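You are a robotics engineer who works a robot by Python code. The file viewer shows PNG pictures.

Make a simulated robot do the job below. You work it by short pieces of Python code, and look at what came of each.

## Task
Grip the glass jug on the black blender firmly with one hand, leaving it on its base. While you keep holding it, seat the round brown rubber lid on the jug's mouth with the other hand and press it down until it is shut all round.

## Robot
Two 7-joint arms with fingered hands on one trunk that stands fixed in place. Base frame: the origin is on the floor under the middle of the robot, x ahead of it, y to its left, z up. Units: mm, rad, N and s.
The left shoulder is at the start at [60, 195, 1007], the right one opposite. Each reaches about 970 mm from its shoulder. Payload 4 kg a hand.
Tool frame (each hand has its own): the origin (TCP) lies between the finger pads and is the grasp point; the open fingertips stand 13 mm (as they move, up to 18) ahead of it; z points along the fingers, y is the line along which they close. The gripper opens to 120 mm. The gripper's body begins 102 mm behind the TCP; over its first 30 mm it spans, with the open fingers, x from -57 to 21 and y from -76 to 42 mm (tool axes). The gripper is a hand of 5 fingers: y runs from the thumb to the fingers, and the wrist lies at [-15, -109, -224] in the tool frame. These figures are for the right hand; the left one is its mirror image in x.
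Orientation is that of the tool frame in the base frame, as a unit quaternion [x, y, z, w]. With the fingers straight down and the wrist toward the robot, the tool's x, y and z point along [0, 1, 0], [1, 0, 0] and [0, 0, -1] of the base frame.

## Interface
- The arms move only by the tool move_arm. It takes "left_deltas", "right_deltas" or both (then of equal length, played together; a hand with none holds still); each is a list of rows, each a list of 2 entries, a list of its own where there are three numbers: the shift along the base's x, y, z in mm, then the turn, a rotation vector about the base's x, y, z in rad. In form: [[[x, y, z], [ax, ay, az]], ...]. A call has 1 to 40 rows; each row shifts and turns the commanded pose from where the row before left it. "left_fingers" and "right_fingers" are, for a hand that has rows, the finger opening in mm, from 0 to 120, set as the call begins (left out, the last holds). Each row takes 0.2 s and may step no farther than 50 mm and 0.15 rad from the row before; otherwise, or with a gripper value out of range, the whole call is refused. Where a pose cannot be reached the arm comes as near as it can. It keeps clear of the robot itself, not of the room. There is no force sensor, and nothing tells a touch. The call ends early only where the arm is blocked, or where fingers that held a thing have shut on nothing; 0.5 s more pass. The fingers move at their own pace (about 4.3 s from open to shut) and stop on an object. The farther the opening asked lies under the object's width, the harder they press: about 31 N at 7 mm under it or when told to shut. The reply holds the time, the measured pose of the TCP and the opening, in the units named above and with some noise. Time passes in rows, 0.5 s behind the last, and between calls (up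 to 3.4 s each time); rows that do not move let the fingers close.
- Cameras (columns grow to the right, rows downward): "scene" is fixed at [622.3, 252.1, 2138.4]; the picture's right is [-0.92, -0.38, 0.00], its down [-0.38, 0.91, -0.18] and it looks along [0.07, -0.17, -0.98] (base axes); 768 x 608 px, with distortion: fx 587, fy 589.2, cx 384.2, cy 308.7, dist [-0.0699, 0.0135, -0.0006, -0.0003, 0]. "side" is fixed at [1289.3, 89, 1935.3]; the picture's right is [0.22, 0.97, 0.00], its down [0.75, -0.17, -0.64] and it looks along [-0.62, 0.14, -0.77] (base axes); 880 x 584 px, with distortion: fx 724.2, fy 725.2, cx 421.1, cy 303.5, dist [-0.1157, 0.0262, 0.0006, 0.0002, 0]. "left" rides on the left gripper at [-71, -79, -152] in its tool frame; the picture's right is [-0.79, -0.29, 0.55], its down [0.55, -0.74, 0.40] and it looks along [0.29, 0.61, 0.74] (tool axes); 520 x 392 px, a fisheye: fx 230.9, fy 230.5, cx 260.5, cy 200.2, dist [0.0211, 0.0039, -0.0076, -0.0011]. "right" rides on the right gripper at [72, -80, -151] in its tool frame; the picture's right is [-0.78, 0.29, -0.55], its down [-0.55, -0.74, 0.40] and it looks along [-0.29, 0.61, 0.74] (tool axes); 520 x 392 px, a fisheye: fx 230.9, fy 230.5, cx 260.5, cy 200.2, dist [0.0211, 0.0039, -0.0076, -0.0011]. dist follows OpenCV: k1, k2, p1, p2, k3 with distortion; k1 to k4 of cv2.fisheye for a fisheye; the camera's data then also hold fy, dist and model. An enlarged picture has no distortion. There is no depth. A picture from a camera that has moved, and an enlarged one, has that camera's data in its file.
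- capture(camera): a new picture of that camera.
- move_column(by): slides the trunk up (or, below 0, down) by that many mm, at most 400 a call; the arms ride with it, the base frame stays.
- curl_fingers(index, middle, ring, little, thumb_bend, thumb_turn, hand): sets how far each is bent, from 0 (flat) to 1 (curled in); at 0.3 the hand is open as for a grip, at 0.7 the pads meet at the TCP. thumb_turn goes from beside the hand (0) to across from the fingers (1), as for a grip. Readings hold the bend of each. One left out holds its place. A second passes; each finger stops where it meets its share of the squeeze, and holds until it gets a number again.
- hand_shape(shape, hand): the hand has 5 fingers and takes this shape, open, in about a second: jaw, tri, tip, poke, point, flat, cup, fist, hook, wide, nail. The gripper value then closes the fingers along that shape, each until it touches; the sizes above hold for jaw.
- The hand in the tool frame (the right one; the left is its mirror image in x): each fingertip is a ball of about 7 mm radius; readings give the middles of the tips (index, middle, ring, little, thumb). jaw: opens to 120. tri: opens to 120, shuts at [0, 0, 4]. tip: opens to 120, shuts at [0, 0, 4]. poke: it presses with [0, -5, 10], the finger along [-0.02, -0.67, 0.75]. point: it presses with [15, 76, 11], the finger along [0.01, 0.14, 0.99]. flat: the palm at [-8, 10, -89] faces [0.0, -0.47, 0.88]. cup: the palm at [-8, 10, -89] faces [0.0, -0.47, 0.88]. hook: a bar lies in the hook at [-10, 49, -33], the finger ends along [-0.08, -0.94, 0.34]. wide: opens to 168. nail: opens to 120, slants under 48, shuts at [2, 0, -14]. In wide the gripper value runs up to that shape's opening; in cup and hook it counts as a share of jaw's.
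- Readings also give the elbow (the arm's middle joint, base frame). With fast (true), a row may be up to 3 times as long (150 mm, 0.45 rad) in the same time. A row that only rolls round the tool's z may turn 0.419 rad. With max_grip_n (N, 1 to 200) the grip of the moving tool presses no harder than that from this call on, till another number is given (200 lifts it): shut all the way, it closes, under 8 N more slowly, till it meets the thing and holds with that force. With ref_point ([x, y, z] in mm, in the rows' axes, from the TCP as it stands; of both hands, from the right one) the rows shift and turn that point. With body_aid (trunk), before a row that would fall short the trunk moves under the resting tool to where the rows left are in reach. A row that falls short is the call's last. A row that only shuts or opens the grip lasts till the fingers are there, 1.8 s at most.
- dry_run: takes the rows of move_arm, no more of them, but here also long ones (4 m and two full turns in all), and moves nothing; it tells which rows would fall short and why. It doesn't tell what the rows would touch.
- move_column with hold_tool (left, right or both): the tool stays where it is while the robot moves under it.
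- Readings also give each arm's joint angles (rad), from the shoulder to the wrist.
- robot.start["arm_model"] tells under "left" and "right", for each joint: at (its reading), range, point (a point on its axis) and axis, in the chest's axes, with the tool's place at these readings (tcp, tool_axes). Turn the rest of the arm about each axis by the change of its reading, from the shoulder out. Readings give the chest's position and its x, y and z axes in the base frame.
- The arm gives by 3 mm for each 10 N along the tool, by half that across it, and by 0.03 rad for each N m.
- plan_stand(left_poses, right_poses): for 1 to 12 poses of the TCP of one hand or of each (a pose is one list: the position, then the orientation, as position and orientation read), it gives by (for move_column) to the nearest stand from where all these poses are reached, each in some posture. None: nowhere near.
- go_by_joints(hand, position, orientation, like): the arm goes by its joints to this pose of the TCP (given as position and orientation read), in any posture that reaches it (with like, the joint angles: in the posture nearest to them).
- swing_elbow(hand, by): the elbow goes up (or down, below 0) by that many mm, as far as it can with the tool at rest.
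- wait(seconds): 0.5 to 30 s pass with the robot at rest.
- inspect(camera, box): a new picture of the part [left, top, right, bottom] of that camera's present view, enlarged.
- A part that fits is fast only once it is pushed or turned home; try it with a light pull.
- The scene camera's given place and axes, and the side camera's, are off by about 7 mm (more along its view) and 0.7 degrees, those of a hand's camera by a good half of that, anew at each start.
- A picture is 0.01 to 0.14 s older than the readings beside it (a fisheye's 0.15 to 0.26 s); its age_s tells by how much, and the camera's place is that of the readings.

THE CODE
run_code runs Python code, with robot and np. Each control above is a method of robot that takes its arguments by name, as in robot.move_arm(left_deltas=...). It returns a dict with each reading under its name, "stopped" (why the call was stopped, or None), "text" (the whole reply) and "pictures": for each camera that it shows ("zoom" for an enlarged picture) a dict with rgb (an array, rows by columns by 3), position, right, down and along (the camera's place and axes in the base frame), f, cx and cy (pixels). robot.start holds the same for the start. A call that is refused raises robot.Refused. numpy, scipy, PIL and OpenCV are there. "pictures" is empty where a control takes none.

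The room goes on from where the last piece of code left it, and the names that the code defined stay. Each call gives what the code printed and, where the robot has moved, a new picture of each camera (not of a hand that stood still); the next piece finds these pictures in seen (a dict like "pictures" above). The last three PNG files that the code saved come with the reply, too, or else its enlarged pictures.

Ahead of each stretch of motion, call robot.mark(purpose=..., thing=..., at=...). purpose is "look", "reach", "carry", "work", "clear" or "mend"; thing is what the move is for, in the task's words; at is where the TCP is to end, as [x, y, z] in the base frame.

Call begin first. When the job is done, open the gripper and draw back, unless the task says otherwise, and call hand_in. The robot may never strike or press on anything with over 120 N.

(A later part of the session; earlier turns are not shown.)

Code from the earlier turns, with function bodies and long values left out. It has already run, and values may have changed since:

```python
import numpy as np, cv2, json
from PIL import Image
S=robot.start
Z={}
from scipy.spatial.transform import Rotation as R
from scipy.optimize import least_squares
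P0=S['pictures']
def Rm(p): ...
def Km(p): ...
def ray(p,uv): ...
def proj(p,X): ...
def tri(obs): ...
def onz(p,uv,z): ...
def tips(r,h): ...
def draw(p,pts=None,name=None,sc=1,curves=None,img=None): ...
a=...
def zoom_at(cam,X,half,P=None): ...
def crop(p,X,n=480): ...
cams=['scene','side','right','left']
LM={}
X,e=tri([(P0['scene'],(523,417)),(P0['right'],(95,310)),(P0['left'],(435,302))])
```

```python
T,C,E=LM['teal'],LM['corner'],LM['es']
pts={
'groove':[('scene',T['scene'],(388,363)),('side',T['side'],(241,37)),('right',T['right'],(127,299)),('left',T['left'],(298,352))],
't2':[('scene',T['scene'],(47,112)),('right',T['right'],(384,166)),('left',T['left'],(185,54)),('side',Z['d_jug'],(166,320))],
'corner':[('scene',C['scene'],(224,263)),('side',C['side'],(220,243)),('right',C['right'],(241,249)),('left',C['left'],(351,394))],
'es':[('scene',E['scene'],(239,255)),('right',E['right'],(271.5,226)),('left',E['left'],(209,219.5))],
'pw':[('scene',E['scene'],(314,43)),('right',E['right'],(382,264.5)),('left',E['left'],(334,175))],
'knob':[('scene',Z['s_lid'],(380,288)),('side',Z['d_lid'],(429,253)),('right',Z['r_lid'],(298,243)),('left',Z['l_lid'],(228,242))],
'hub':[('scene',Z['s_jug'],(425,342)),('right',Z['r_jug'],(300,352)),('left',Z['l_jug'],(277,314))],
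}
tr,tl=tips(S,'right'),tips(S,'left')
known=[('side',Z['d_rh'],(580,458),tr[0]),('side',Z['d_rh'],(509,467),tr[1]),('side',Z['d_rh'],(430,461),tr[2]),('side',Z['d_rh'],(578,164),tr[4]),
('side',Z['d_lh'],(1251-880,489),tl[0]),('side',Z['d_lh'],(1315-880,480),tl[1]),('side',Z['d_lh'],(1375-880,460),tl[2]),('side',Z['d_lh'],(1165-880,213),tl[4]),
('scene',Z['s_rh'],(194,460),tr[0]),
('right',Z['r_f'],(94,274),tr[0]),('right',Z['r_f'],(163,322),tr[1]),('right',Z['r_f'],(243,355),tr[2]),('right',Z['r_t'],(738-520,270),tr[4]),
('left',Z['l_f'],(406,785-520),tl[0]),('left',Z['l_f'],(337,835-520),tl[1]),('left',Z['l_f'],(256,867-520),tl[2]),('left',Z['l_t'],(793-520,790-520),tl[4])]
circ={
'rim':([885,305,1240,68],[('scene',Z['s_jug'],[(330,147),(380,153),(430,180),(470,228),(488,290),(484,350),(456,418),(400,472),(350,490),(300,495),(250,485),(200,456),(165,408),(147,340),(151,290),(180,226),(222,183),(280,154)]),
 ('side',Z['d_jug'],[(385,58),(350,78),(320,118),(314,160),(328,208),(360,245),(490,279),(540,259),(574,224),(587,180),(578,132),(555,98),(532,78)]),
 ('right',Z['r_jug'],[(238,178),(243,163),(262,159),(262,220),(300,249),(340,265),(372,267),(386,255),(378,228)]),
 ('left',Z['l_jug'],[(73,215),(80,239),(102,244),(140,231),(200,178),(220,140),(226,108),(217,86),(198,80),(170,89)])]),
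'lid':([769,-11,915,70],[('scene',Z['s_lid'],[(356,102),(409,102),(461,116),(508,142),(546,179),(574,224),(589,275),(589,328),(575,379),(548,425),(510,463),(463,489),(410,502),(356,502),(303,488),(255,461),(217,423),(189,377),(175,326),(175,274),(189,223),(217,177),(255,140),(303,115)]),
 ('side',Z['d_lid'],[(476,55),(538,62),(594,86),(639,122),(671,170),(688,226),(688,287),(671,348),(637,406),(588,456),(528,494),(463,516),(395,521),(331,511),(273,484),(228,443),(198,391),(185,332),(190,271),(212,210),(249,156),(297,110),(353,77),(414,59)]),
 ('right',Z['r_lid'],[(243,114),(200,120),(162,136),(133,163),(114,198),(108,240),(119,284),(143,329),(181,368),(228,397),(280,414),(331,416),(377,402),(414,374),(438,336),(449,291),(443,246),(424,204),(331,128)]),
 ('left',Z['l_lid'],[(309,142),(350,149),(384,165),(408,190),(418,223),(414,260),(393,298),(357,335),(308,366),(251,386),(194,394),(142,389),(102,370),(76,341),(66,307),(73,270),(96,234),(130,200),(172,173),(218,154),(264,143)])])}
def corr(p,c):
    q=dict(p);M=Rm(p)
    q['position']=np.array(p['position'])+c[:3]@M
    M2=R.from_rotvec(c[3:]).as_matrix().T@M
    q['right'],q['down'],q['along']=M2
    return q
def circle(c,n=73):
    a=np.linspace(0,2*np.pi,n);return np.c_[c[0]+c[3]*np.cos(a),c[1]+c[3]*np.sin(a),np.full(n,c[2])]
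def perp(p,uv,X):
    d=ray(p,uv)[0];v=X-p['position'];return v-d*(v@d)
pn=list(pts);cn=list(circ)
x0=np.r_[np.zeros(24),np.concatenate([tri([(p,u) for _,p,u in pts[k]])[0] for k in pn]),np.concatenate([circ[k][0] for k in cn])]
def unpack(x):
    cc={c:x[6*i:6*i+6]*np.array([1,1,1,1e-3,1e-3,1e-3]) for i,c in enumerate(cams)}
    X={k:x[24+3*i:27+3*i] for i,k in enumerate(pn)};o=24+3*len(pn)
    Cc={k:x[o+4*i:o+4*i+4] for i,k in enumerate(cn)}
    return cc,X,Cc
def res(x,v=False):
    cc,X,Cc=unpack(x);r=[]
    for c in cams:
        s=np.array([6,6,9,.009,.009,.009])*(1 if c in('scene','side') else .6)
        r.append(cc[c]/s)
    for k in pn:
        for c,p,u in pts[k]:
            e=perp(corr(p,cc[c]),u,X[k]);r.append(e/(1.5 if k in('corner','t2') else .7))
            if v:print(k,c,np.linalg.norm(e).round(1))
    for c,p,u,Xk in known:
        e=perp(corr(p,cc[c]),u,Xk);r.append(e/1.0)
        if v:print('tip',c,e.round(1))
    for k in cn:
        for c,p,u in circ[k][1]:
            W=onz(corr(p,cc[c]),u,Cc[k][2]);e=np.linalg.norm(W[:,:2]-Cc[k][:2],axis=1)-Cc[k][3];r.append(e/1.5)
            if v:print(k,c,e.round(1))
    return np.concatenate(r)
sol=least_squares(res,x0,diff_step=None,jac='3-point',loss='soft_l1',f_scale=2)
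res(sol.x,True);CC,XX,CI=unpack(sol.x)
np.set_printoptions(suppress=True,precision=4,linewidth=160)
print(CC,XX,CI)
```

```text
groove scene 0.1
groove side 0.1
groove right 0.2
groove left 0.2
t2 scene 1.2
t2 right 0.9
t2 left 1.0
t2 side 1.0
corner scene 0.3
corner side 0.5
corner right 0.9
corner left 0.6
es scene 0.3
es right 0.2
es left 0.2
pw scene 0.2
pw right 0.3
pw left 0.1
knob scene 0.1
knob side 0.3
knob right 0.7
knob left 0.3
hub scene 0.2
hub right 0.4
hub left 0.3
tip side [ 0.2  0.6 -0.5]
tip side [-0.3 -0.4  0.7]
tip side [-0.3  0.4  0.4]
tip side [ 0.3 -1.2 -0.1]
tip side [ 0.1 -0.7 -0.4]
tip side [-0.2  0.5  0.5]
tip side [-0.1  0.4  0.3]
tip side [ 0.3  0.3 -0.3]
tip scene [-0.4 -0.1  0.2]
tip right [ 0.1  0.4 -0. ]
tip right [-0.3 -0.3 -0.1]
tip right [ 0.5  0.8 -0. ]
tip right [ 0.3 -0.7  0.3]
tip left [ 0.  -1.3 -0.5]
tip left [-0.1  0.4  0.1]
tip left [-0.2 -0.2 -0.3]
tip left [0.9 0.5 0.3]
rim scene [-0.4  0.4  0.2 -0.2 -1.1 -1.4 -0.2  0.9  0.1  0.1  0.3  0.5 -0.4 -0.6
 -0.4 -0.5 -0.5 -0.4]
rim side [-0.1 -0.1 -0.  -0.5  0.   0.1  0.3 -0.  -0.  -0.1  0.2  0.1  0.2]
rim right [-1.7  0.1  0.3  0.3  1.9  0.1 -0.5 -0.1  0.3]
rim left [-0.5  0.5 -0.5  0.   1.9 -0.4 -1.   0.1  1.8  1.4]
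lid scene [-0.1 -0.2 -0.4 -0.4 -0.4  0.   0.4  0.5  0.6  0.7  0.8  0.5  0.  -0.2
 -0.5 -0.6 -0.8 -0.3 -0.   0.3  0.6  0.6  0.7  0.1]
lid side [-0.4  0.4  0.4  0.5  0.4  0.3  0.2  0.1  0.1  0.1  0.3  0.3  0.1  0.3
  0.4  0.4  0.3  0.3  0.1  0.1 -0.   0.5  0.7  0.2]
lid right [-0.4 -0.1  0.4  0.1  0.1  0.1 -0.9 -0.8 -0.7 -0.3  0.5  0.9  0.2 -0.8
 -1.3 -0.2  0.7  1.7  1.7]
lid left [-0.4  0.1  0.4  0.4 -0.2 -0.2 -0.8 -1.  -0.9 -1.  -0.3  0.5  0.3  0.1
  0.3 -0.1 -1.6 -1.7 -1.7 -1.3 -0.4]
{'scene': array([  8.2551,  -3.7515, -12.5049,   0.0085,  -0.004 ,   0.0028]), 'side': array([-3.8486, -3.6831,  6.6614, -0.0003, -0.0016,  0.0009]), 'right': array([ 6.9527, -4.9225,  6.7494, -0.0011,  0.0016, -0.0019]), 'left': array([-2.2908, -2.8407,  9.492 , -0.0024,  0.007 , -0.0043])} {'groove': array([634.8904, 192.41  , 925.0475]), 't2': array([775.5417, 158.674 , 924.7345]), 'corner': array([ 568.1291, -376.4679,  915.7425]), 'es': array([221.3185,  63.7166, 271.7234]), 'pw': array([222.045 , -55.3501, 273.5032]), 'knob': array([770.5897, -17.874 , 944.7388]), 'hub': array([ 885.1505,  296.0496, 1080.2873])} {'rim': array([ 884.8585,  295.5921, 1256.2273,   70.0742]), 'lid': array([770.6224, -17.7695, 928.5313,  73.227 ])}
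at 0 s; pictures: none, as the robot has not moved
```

```python
cm={'s':'scene','d':'side','r':'right','l':'left'}
ZC={k:corr(p,CC[cm[k[0]]]) for k,p in Z.items()}
PC={k:corr(p,CC[k]) for k,p in P0.items()}
print('white cup top',tri([(ZC['s_all'],(566,362)),(ZC['r_jug'],(118,411)),(PC['left'],(281,199))]))
print('green cup top',tri([(ZC['s_all'],(472,492)),(PC['side'],(611,329)),(PC['right'],(61,77))]))
print('grinder top',tri([(ZC['s_all'],(222,122)),(ZC['r_jug'],(437,258)),(ZC['l_jug'],(195,52))]))
print('dial',tri([(ZC['s_jug'],(675,380)),(ZC['r_jug'],(263,455)),(ZC['l_jug'],(400,430))]))
J=CI['rim'][:2]
for nm,o in [('h top outer',[(ZC['s_jug'],(218,108)),(ZC['r_jug'],(403,266))]),('h low root',[(ZC['s_jug'],(340,233)),(ZC['r_jug'],(360,328))]),('h top root',[(ZC['s_jug'],(254,187)),(ZC['r_jug'],(379,251))])]:
    X,e=tri(o);d=X[:2]-J;print(nm,X,e,np.hypot(*d),np.degrees(np.arctan2(d[1],d[0])))
cs=[circle([*J,1256,70]),circle([*J,1170,66]),circle([*J,1092,53]),circle([*J,918,85])]
a=np.hstack([draw(ZC['r_jug'],curves=cs,sc=2),draw(ZC['l_jug'],curves=cs,sc=2)]);Image.fromarray(a).save('a.png')
a=np.hstack([draw(ZC['s_jug'],curves=cs)[:580],draw(ZC['d_jug'],curves=cs)]);Image.fromarray(a).save('b.png')
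L=CI['lid'][:2]
cs=[circle([*L,928.5,73]),circle([*L,919,73]),circle([*L,944.5,23]),circle([*L,929,23])]
a=np.hstack([draw(ZC['d_lid'],curves=cs)[40:560],draw(ZC['r_lid'],curves=cs),draw(ZC['l_lid'],curves=cs)]);Image.fromarray(a).save('c.png')
```

```text
white cup top (array([ 663.5,  339.8, 1065.9]), [0.8, 1.7, 1.6])
green cup top (array([ 704.7,  507.4, 1088. ]), [1.1, 2.4, 3.0])
grinder top (array([1093.1,  237.2, 1201.6]), [4.6, 5.9, 9.1])
dial (array([780.6, 267.3, 980.8]), [0.8, 0.4, 0.6])
h top outer [ 971.7  234.2 1226.3] [0.9, 0.9] 106.35058517127584 -35.258187953690836
h low root [ 933.   257.8 1134.1] [6.3, 6.3] 61.203375605103055 -38.1326756260304
h top root [ 940.8  255.7 1237. ] [2.7, 2.7] 68.7083554927352 -35.49282452849858
at 0 s; pictures: b.png, c.png
```

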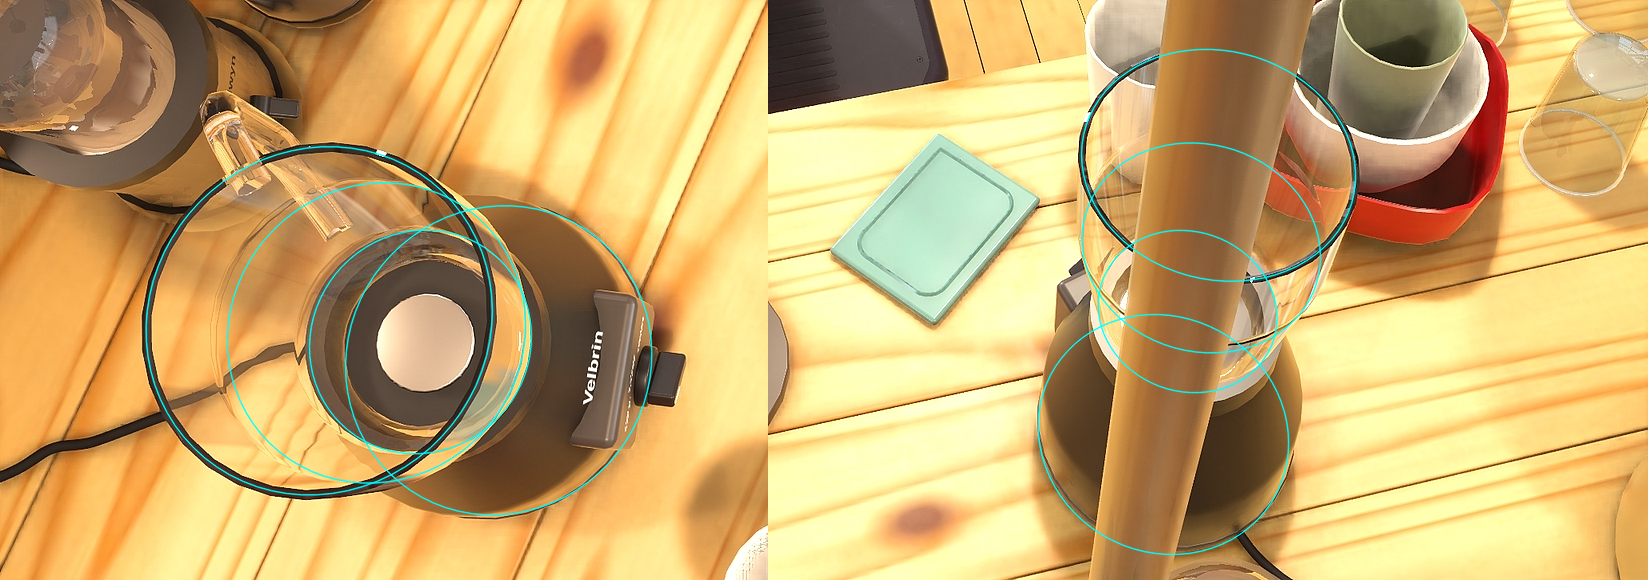

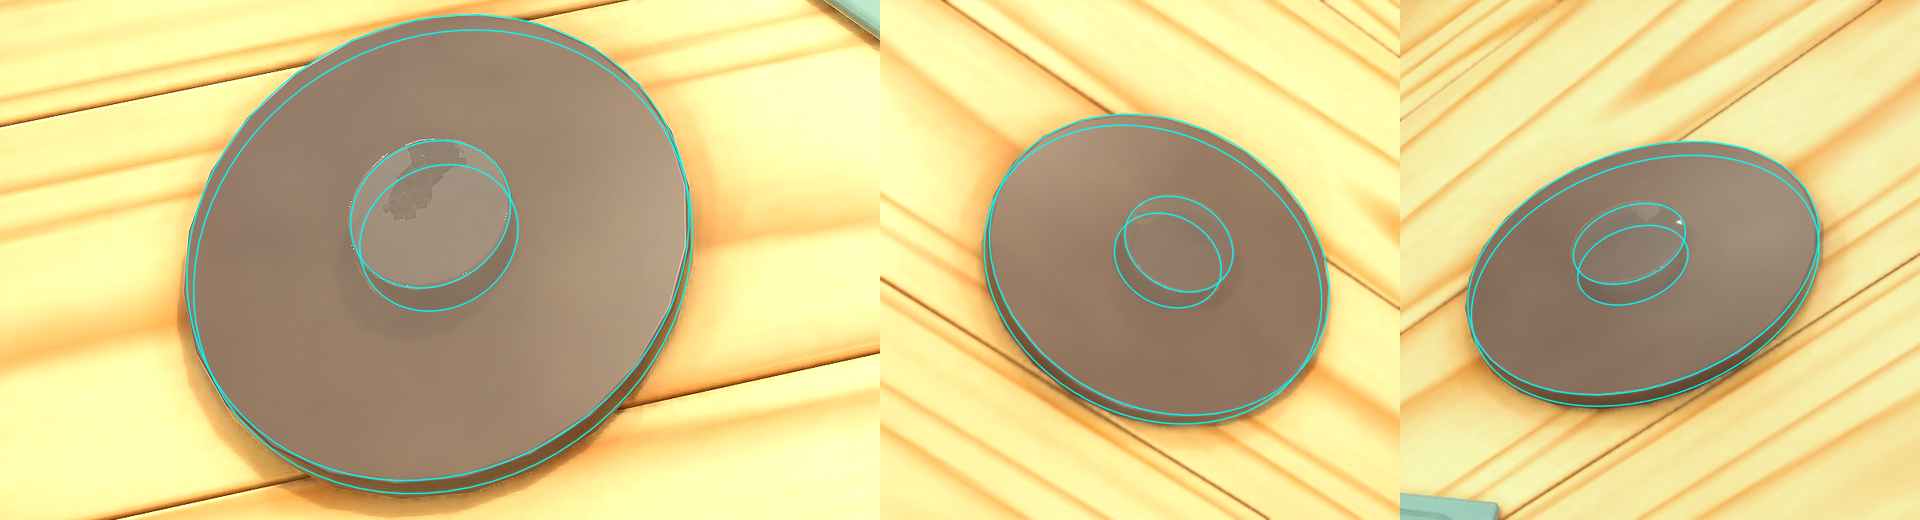

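View /workdir/runs/start0/a.png

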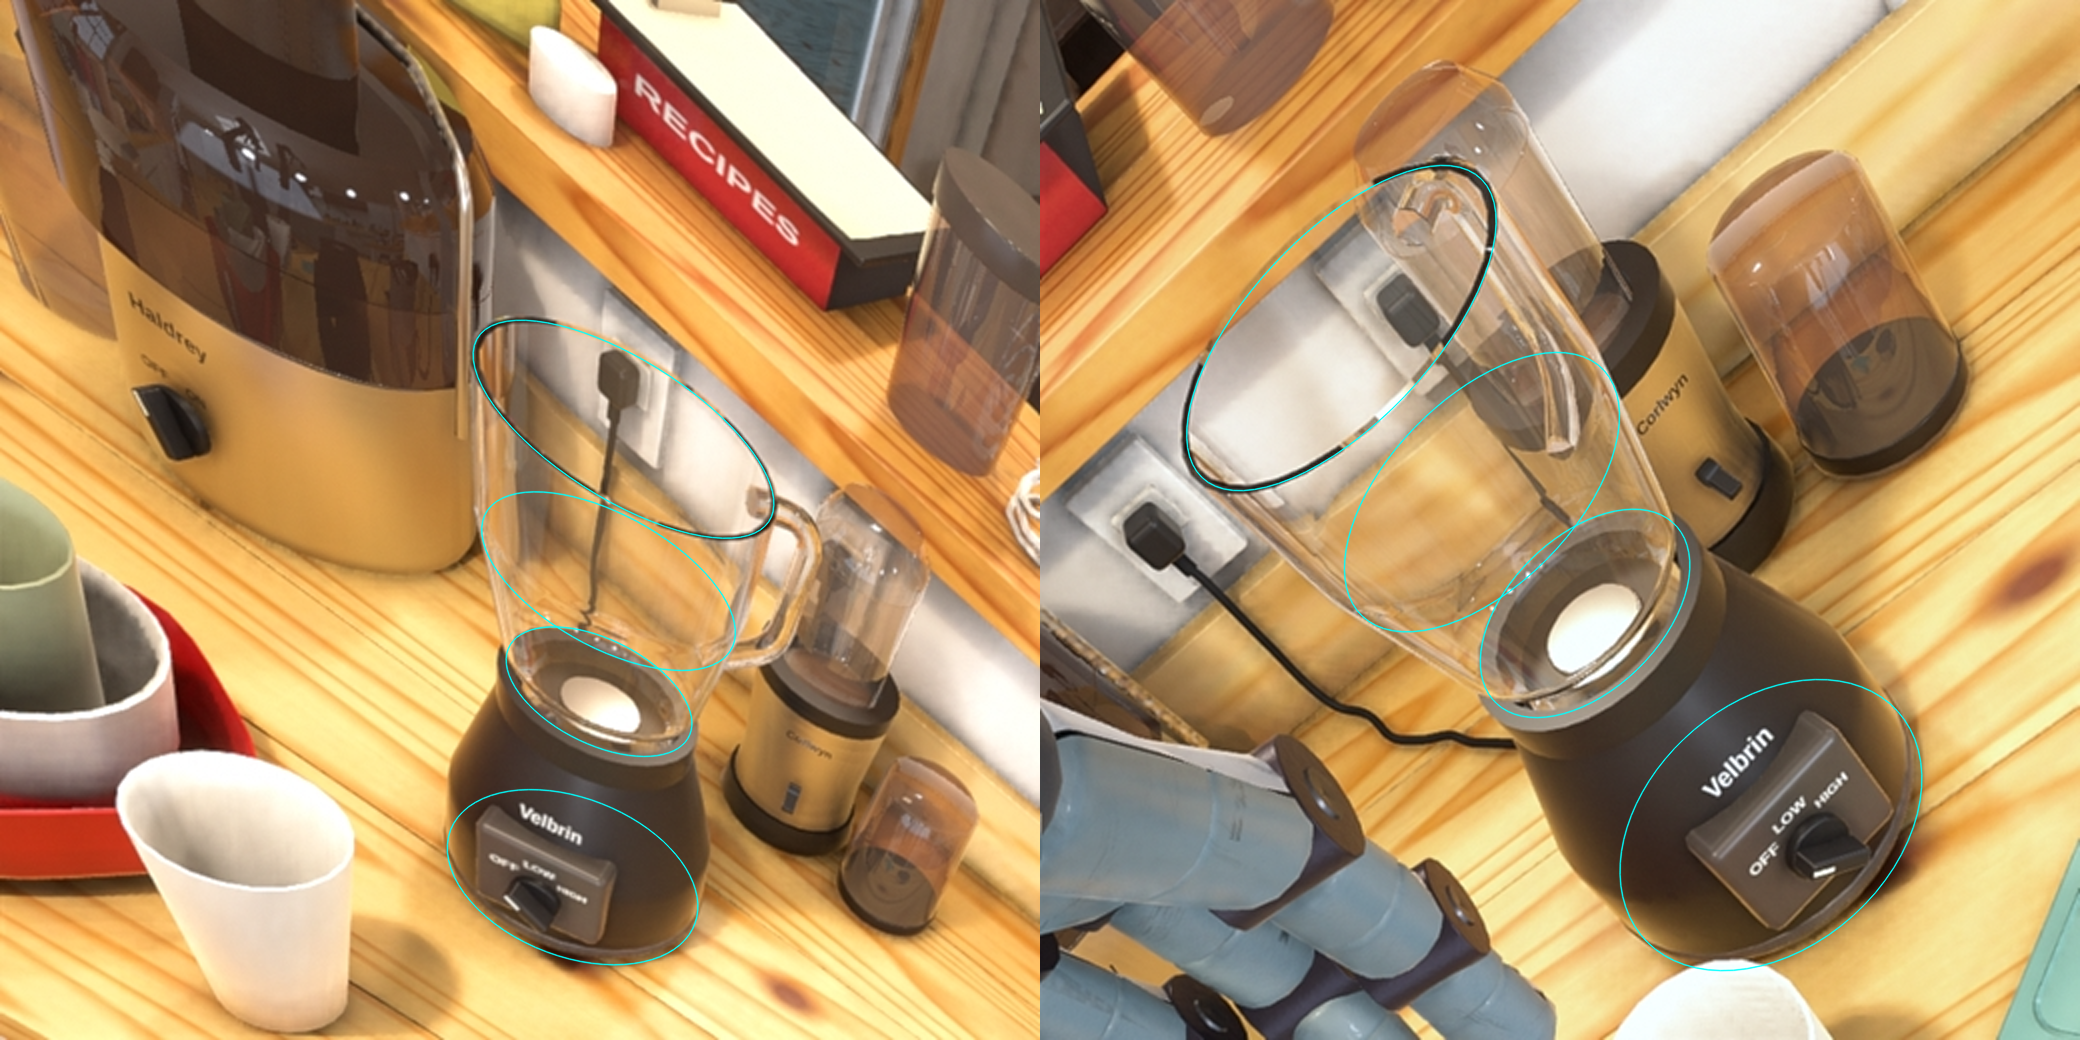

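```python
AM=S['arm_model']
def fk(h,q,chest):
    m=AM[h];Rr=np.eye(3);t=np.zeros(3);P=[]
    for i in range(7):
        a=np.array(m['axis'][i]);a=a/np.linalg.norm(a);p=np.array(m['point'][i])
        P.append(Rr@p+t+chest)
        Ri=R.from_rotvec(a*(q[i]-m['at'][i])).as_matrix()
        t=t+Rr@(p-Ri@p);Rr=Rr@Ri
    return Rr@np.array(m['tcp'])+t+chest,Rr@np.array(m['tool_axes']).T,np.array(P)
def ik(h,pos,rot,chest,q0,w=0.02):
    m=AM[h];lo,hi=np.array(m['range']).T
    def f(q):
        p,M,_=fk(h,q,chest)
        return np.r_[p-pos,300*R.from_matrix(M@rot.as_matrix().T).as_rotvec(),w*10*(q-q0)]
    s=least_squares(f,np.clip(q0,lo+1e-3,hi-1e-3),bounds=(lo,hi))
    return s.x,np.linalg.norm(s.fun[:3]),np.linalg.norm(s.fun[3:6])/300
ch0=np.array(S['chest position']);chU=ch0+[0,0,161]
for h in('left','right'):
    q=np.array(S[h+'_joint angles']);print(fk(h,q,ch0)[0],S[h+'_position'])
    for q4 in(0.035,0.1,0.2,0.3,0.5):
        q[3]=q4;P=fk(h,q,ch0)[2];print(q4,np.linalg.norm(P[5]-P[1]).round(1),end='; ')
    print()
def Rz(d):return R.from_euler('z',d,degrees=True)
def Rx(d):return R.from_euler('x',d,degrees=True)
def Ry(d):return R.from_euler('y',d,degrees=True)
def fromyz(y,z):
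    y=np.array(y,float);z=np.array(z,float);return R.from_matrix(np.c_[np.cross(y,z),y,z])
DOWN=fromyz([1,0,0],[0,0,-1])
def pose(p,r):return [float(v) for v in p]+[float(v) for v in r.as_quat()]
def ps(**k):
    try:
        r=robot.plan_stand(**k);return r['text']
    except robot.Refused as e:return 'REF '+str(e)
for a in(0,30,50):print('right lid tilt',a,ps(right_poses=[pose([*J,1275],Rz(31)*Ry(-a)*DOWN)]))
for a in(0,20,30):print('left lid tilt',a,ps(left_poses=[pose([*J,1275],Rz(7)*Ry(-a)*DOWN)]))
u=np.array([np.cos(.537),np.sin(.537),0])
for d in(-20,-10,0,8,15):
    print('right jug',d,'up:',ps(right_poses=[pose(np.r_[J,1165]+d*u,Rz(56.7)*fromyz([0,-1,0],[1,0,0]))]),'| down:',ps(right_poses=[pose(np.r_[J,1155]+d*u,Rz(4.7)*fromyz([0,1,0],[1,0,0]))]))
```

```text
[ 396.4402  283.9285 1373.4865] [396.7, 286.2, 1373.8]
0.035 710.7; 0.1 713.3; 0.2 715.9; 0.3 716.7; 0.5 712.9; 
[ 401.2823 -100.6099 1453.1796] [401.3, -98.5, 1453.3]
0.035 711.2; 0.1 714.5; 0.2 718.2; 0.3 720.1; 0.5 718.5; 
right lid tilt 0 by: None
right lid tilt 30 by: None
right lid tilt 50 by: None
left lid tilt 0 by: None
left lid tilt 20 by: None
left lid tilt 30 by: None
right jug -20 up: by: None | down: by: None
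right jug -10 up: by: None | down: by: None
right jug 0 up: by: None | down: by: None
right jug 8 up: by: None | down: by: None
right jug 15 up: by: None | down: by: None
at 0 s; pictures: scene, side
```

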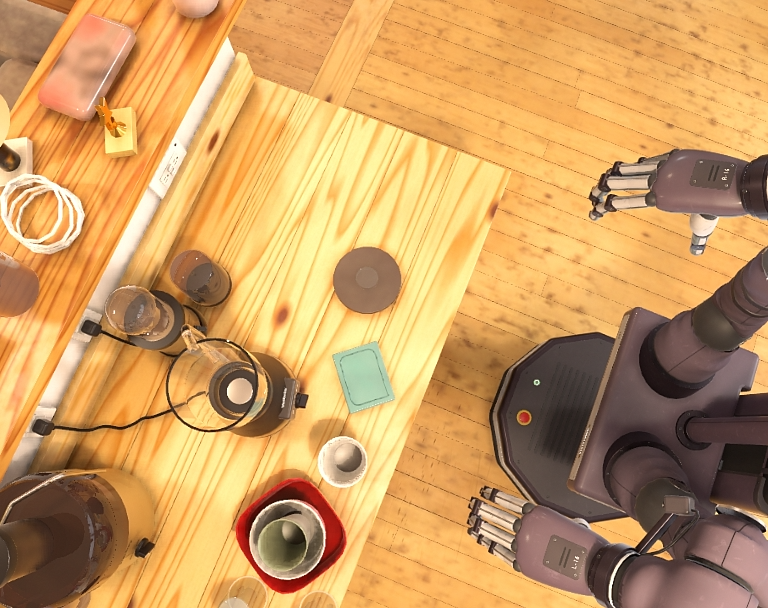

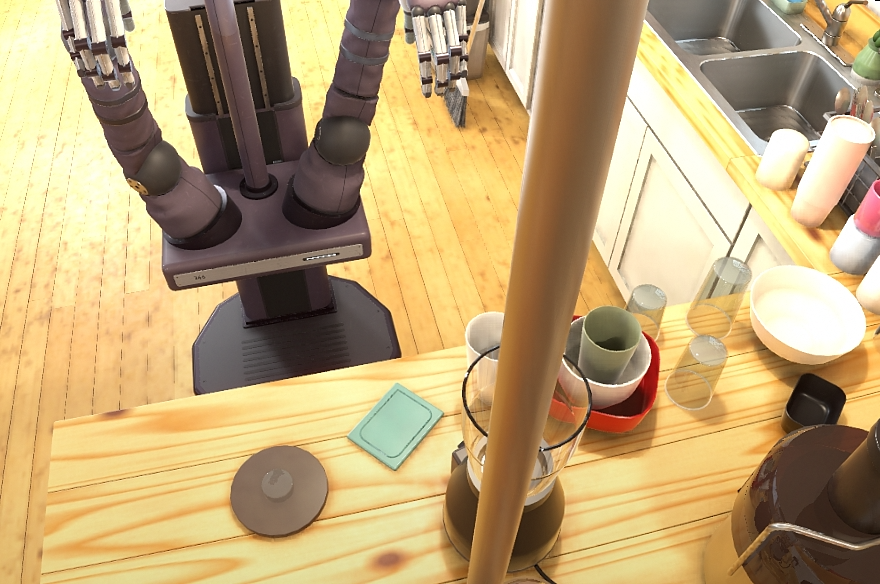

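```python
rng=np.random.default_rng(0)
def ikm(h,pos,rot,chest,n=8):
    lo,hi=np.array(AM[h]['range']).T;out=[]
    for i in range(n):
        q0=np.array(S[h+'_joint angles']) if i==0 else rng.uniform(lo,hi)*.7
        q,e,er=ik(h,np.array(pos,float),rot,chest,q0);out.append((round(e+300*er,1),q.round(2)))
    out.sort(key=lambda a:a[0]);return out
def dry(h,pos,rot,cur=None):
    cur=cur or S
    row=[list(map(float,np.array(pos)-cur[h+'_position'])),list(map(float,(rot*R.from_quat(cur[h+'_orientation']).inv()).as_rotvec()))]
    try:return robot.dry_run(**{h+'_deltas':[row]})['text']
    except robot.Refused as e:return 'REF '+str(e)
for a in(30,45,60):
    p,r=[*J,1275],Rz(7)*Ry(-a)*DOWN
    print('left lid tilt',a,ikm('left',p,r,chU)[0],ps(left_poses=[pose(p,r)]),dry('left',p,r))
for d in(-100,-60,-40,-20,0):
    p,r=np.r_[J,1165]+d*u,Rz(56.7)*fromyz([0,-1,0],[1,0,0])
    print('right jug',d,ikm('right',p,r,chU)[0],ps(right_poses=[pose(p,r)]),dry('right',p,r))
```

```text
left lid tilt 30 (np.float64(0.0), array([-0.22,  0.72, -0.3 ,  1.06, -0.72,  0.25,  0.6 ])) by: None left hand would fall short: row 1 (row 1: the arm is stretched; short by 55.0 mm and 0.052 rad; the last pose is in reach with the trunk moved by 50.0 mm; with body_aid the robot looks for a place from which the rows are in reach)
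left fingertips at the last pose, as now bent (base frame): [[945.0, 295.0, 1304.0], [943.0, 312.0, 1304.0], [940.0, 329.0, 1309.0], [930.0, 343.0, 1325.0], [828.0, 287.0, 1239.0]]
left lid tilt 45 (np.float64(0.0), array([-0.47,  0.77, -0.72,  1.19,  0.16, -0.14, -0.02])) by: 100.0 every row is in reach
left fingertips at the last pose, as now bent (base frame): [[936.0, 294.0, 1319.0], [934.0, 311.0, 1319.0], [929.0, 328.0, 1323.0], [915.0, 341.0, 1336.0], [839.0, 288.0, 1226.0]]
left lid tilt 60 (np.float64(0.0), array([-0.07,  0.64, -0.05,  1.34,  0.21, -0.57, -0.52])) by: 100.0 every row is in reach
left fingertips at the last pose, as now bent (base frame): [[923.0, 293.0, 1330.0], [921.0, 310.0, 1330.0], [915.0, 326.0, 1334.0], [898.0, 339.0, 1343.0], [853.0, 290.0, 1216.0]]
right jug -100 (np.float64(0.0), array([-0.5 ,  1.12,  0.16,  1.22,  0.4 , -0.73,  0.82])) by: 100.0 every row is in reach
right fingertips at the last pose, as now bent (base frame): [[857.0, 211.0, 1171.0], [857.0, 211.0, 1154.0], [855.0, 206.0, 1137.0], [846.0, 190.0, 1122.0], [744.0, 282.0, 1165.0]]
right jug -60 (np.float64(0.0), array([-0.48,  1.25,  0.22,  0.97,  0.44, -0.61,  0.69])) by: 100.0 every row is in reach
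right fingertips at the last pose, as now bent (base frame): [[892.0, 231.0, 1171.0], [892.0, 231.0, 1154.0], [890.0, 226.0, 1137.0], [881.0, 211.0, 1122.0], [778.0, 302.0, 1165.0]]
right jug -40 (np.float64(0.0), array([-0.47,  1.32,  0.28,  0.81,  0.47, -0.54,  0.58])) by: 100.0 every row is in reach
right fingertips at the last pose, as now bent (base frame): [[909.0, 241.0, 1171.0], [909.0, 241.0, 1154.0], [907.0, 237.0, 1137.0], [898.0, 221.0, 1122.0], [795.0, 312.0, 1165.0]]
right jug -20 (np.float64(0.0), array([-0.44,  1.42,  0.41,  0.6 ,  0.5 , -0.45,  0.39])) by: None every row is in reach
right fingertips at the last pose, as now bent (base frame): [[926.0, 252.0, 1171.0], [926.0, 252.0, 1154.0], [924.0, 247.0, 1137.0], [915.0, 231.0, 1122.0], [812.0, 323.0, 1165.0]]
right jug 0 (np.float64(0.0), array([-0.42,  1.63,  1.06,  0.22,  0.35, -0.29, -0.16])) by: None right hand would fall short: row 1 (row 1: the arm is stretched; short by 9.0 mm and 0.017 rad; the last pose is in reach with the trunk moved by 50.0 mm; with body_aid the robot looks for a place from which the rows are in reach)
right fingertips at the last pose, as now bent (base frame): [[943.0, 262.0, 1171.0], [943.0, 262.0, 1154.0], [941.0, 257.0, 1137.0], [932.0, 241.0, 1122.0], [830.0, 333.0, 1165.0]]
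at 0 s; pictures: scene, side
```

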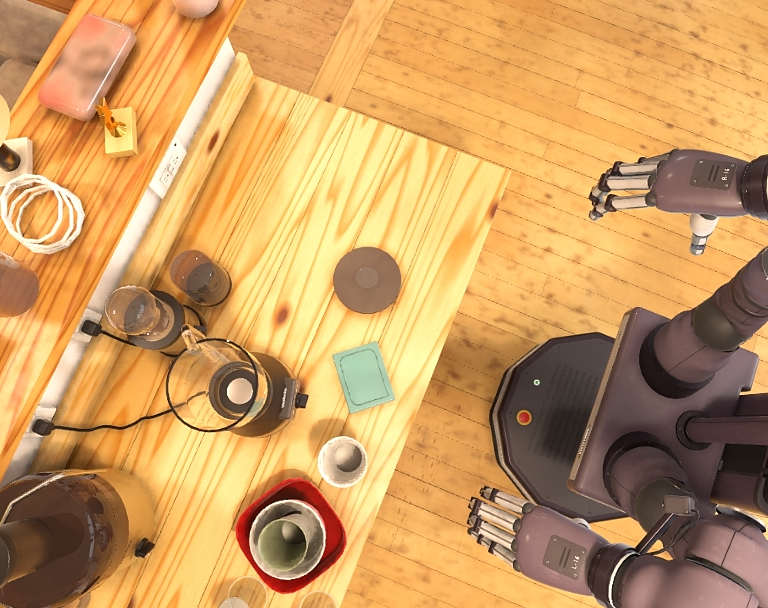

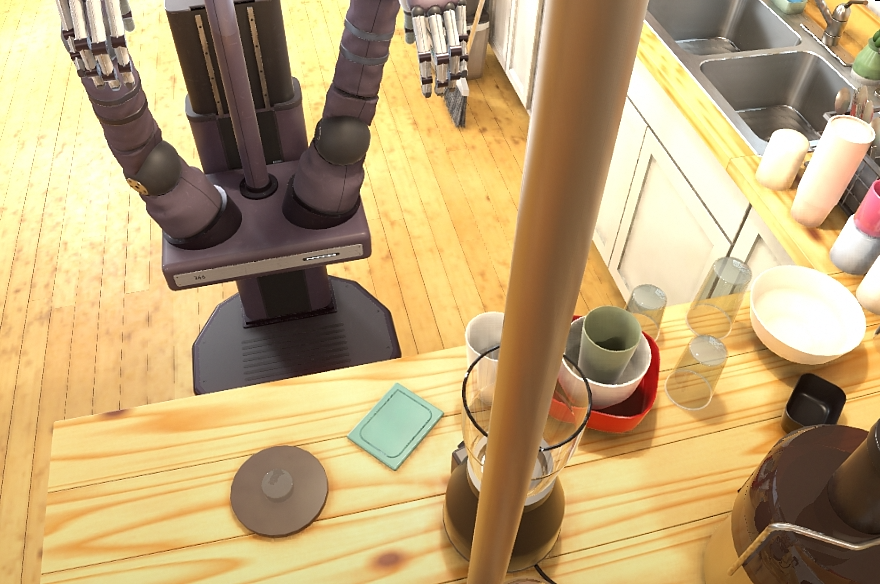

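```python
def show(r,hs=('left','right')):
    print('stopped:',r['stopped'],'clock',r['clock'],'trunk',r['trunk travel left (down, up)'],r['chest position'])
    for h in hs:
        print(h,{k[len(h)+1:]:v for k,v in r.items() if k.startswith(h+'_')})
robot.mark(purpose='reach',thing='round brown rubber lid',at=[768,-16,946])
r=robot.move_column(by=160,hold_tool='both');show(r)
r=robot.hand_shape(shape='tri',hand='left');show(r,('left',))
cur=r
def RL(psi,a,b):return Rz(psi)*Rx(b)*Ry(-a)*fromyz([0,1,0],[0,0,-1])
for a,b in((28,7),(30,8),(32,8),(35,8)):
    w=RL(0,a,b).apply([15,-109,-224]);psi=7-np.degrees(np.arctan2(-w[1],-w[0]))
    for z in(1285,1300,1315):
        p=np.r_[J,z]-[3,-2,0];W=p+RL(psi,a,b).apply([15,-109,-224])
        print(a,b,round(psi),z,np.linalg.norm(W-np.array(cur['chest position'])-[59.3,195,0]).round(),dry('left',p,RL(psi,a,b),cur).split('\n')[0])
```

```text
stopped: None clock 2.9 trunk [-589.0, 1.0] [0.0, -0.4, 1168.0]
left {'position': [396.2, 285.8, 1373.4], 'orientation': [0.707, 0.707, -0.001, 0.001], 'grip_width': 119.6, 'shape': 'jaw', 'bend': [0.3, 0.3, 0.3, 0.3, 0.3, 0.97], 'fingertips': [[-7.0, 67.2, 5.2], [11.7, 66.6, 4.3], [27.7, 67.8, 0.1], [42.7, 69.5, -18.8], [-0.2, -66.8, 1.7]], 'joint angles': [0.012, -0.443, 0.283, 1.888, -0.36, 1.129, 0.223], 'elbow': [-57.2, 296.2, 1485.0]}
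right {'position': [401.0, -101.6, 1451.6], 'orientation': [0.708, 0.707, 0.0, -0.001], 'grip_width': 119.7, 'shape': 'jaw', 'bend': [0.3, 0.3, 0.3, 0.3, 0.3, 0.97], 'fingertips': [[5.8, 67.5, 5.5], [-11.6, 66.6, 4.6], [-27.0, 68.4, -0.2], [-43.6, 69.2, -18.2], [-0.7, -67.3, 2.0]], 'joint angles': [-0.7, -0.14, 0.23, 1.658, -0.675, 1.468, 0.831], 'elbow': [46.1, -316.0, 1497.6]}
stopped: None clock 3.8 trunk [-589.0, 1.0] [0.1, -0.4, 1167.9]
left {'position': [396.4, 286.0, 1373.9], 'orientation': [0.707, 0.707, -0.001, -0.001], 'grip_width': 120.1, 'shape': 'tri', 'bend': [0.3, 0.3, 0.93, 0.92, 0.3, 0.97], 'fingertips': [[-7.9, 67.2, 4.8], [8.6, 66.9, 4.7], [24.0, -11.6, -63.0], [38.2, -11.5, -65.7], [-0.2, -66.8, 1.7]], 'joint angles': [0.012, -0.442, 0.283, 1.887, -0.36, 1.131, 0.223], 'elbow': [-57.2, 296.2, 1485.0]}
28 7 -41 1285 715.0 every row is in reach
28 7 -41 1300 721.0 every row is in reach
28 7 -41 1315 728.0 left hand would fall short: row 1 (row 1: the arm is stretched; short by 6.0 mm and 0.017 rad; no clear posture reaches the last pose from here; it does with the tool turned by [0.0, -0.262, 0.07] rad about the base axes; with body_aid the robot looks for a place from which the rows are in reach)
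30 8 -40 1285 706.0 every row is in reach
30 8 -40 1300 713.0 every row is in reach
30 8 -40 1315 719.0 every row is in reach
32 8 -38 1285 701.0 every row is in reach
32 8 -38 1300 707.0 every row is in reach
32 8 -38 1315 714.0 every row is in reach
35 8 -36 1285 693.0 every row is in reach
35 8 -36 1300 699.0 every row is in reach
35 8 -36 1315 705.0 every row is in reach
at 4 s; pictures: scene, side
```

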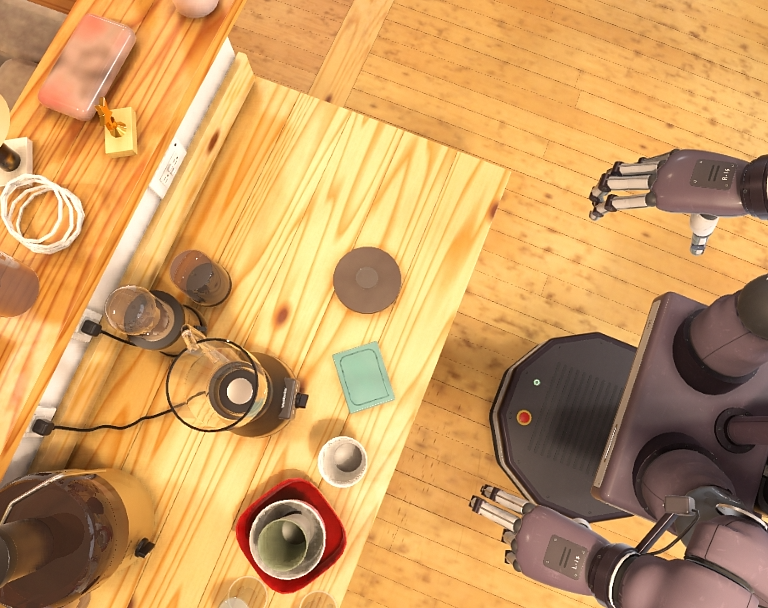

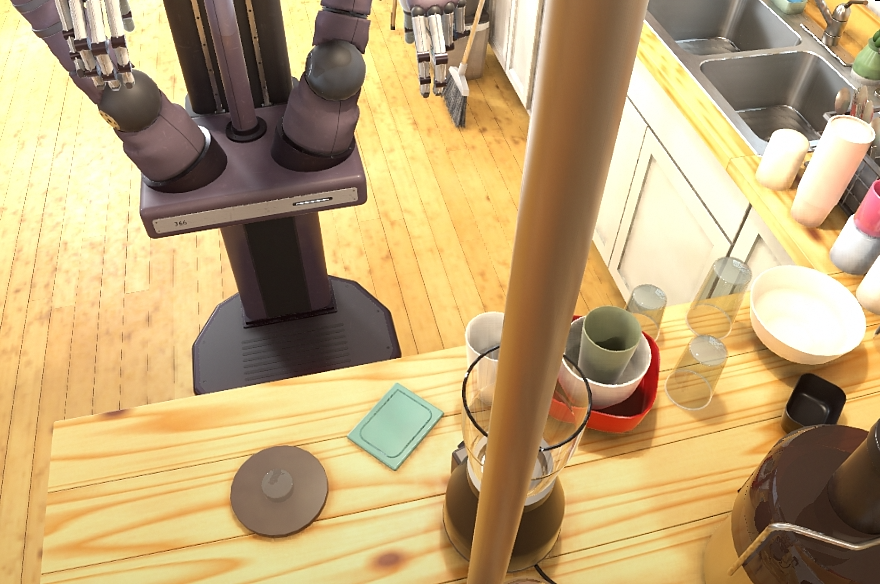

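```python
from scipy.interpolate import PchipInterpolator, CubicSpline
from scipy.special import comb
def bez(P,t):
    P=np.array(P,float);n=len(P)-1
    return sum(comb(n,i)*((1-t)**(n-i)*t**i)[:,None]*P[i] for i in range(n+1))
def path(ctrl,r0,r1,rs=(0,1),vmax=42,wmax=.13,n=None):
    t=np.linspace(0,1,400);P=bez(ctrl,t)
    s=np.clip((t-rs[0])/(rs[1]-rs[0]),0,1);s=.5*s+.5*(3*s*s-2*s**3)
    rv=(r1*r0.inv()).as_rotvec()
    c=np.r_[0,np.cumsum(np.maximum(np.linalg.norm(np.diff(P,axis=0),axis=1)/vmax,np.diff(s)*np.linalg.norm(rv)/wmax))]
    N=n or int(np.ceil(c[-1]))+3
    v=np.minimum(1,np.minimum((np.arange(N)+.7)/3,(N-np.arange(N)-.4)/4));k=np.r_[0,np.cumsum(v)]/v.sum()
    tt=np.interp(k*c[-1],c,t)
    return bez(ctrl,tt),[R.from_rotvec(rv*a)*r0 for a in np.interp(tt,t,s)]
def rows(P,Rs):
    return [[[float(v) for v in P[i+1]-P[i]],[float(v) for v in (Rs[i+1]*Rs[i].inv()).as_rotvec()]] for i in range(len(P)-1)]
def pos(h):return np.array(cur[h+'_position'],float)
def ori(h):return R.from_quat(cur[h+'_orientation'])
A_,B_=30,7.5
Rpick=RL(-64,A_,B_)
off=Rpick.apply([0,0,8.5])
pre=np.r_[L-off[:2],985]
Pp,Rs=path([pos('left'),[620,100,1260],pre+[-15,10,110],pre],ori('left'),Rpick,rs=(0,.85))
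rw=rows(Pp,Rs);print(len(rw),max(np.linalg.norm(a[0]) for a in rw))
d=robot.dry_run(left_deltas=rw)['text'];print(d)
if d.startswith('every'):
    robot.mark(purpose='reach',thing='round brown rubber lid',at=pre.tolist())
    cur=robot.move_arm(left_deltas=rw,left_fingers=68);show(cur,('left',));print(pre,Rpick.as_quat(),tips(cur,'left'))
```

```text
19 40.2459097936253
every row is in reach
left fingertips at the last pose, as now bent (base frame): [[832.0, 5.0, 993.0], [826.0, 19.0, 985.0], [730.0, 24.0, 1025.0], [723.0, 36.0, 1021.0], [709.0, -46.0, 974.0]]
stopped: None clock 8.7 trunk [-589.0, 1.0] [1.8, 0.1, 1166.3]
left {'position': [767.6, -13.8, 984.9], 'orientation': [0.525, 0.808, -0.083, 0.253], 'grip_width': 66.8, 'shape': 'tri', 'bend': [0.47, 0.48, 0.95, 0.96, 0.48, 1.0], 'fingertips': [[-8.1, 40.6, 5.8], [9.2, 40.5, 5.9], [24.1, -11.0, -65.7], [37.0, -9.1, -72.6], [-0.1, -42.2, 4.6]], 'joint angles': [0.08, 0.941, 0.358, 1.719, -2.37, 0.639, 2.663], 'elbow': [365.1, 266.1, 1332.7]}
[767.8958 -14.3708 985.    ] [ 0.5251  0.8084 -0.0833  0.2525] [[ 808.2339   -5.0102  989.286 ]
 [ 802.6355    8.8656  980.601 ]
 [ 728.9315   27.1469 1027.8698]
 [ 724.2711   41.1418 1027.6385]
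 [ 731.5149  -34.062   975.4487]]
at 9 s; pictures: scene, left, side
```

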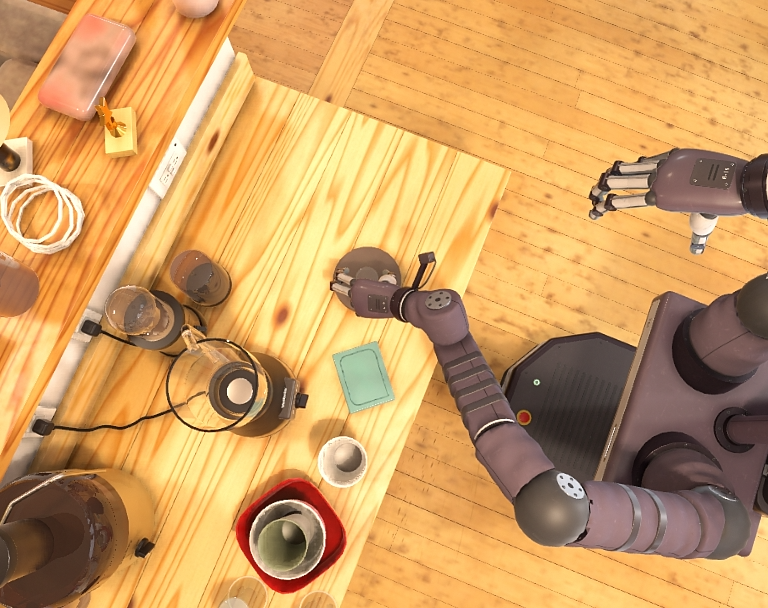

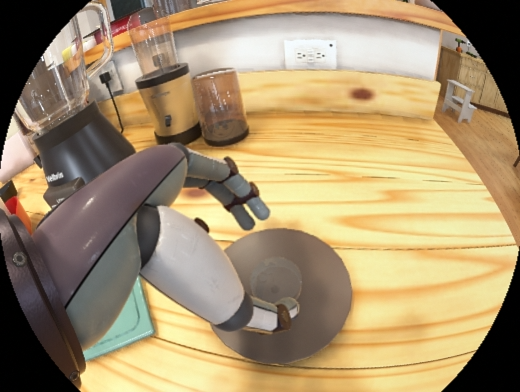

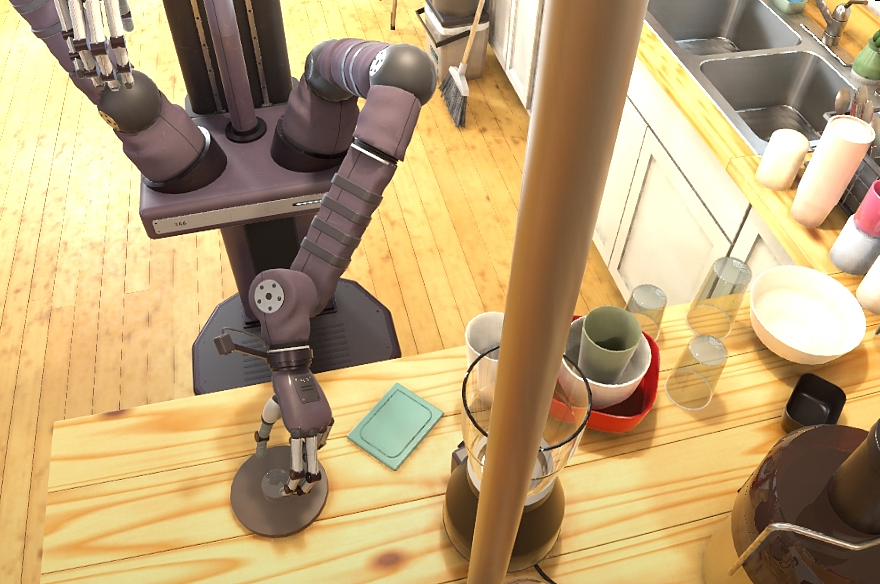

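```python
Z['l_lid2']=robot.inspect(camera='left',box=[195,195,370,375])['pictures']['zoom']
Z['d_h2']=robot.inspect(camera='side',box=[220,420,350,540])['pictures']['zoom']
Z['s_h2']=robot.inspect(camera='scene',box=[315,230,420,330])['pictures']['zoom']
Z['l_jug2']=robot.inspect(camera='left',box=[10,0,170,160])['pictures']['zoom']
ZC={k:corr(p,CC[cm[k[0]]]) for k,p in Z.items()}
cs=[circle([*L,928.5,73]),circle([*L,944.5,23.5]),circle([*L,929,23.5])]
t2=tips(cur,'left');cur2=cur
draw(ZC['l_lid2'],t2,'a.png',2,cs)
Image.fromarray(np.hstack([draw(ZC['d_h2'],t2,curves=cs),draw(ZC['s_h2'],t2,curves=cs)[:580]])).save('b.png')
```

```text
at 9 s; pictures: a.png, b.png
```

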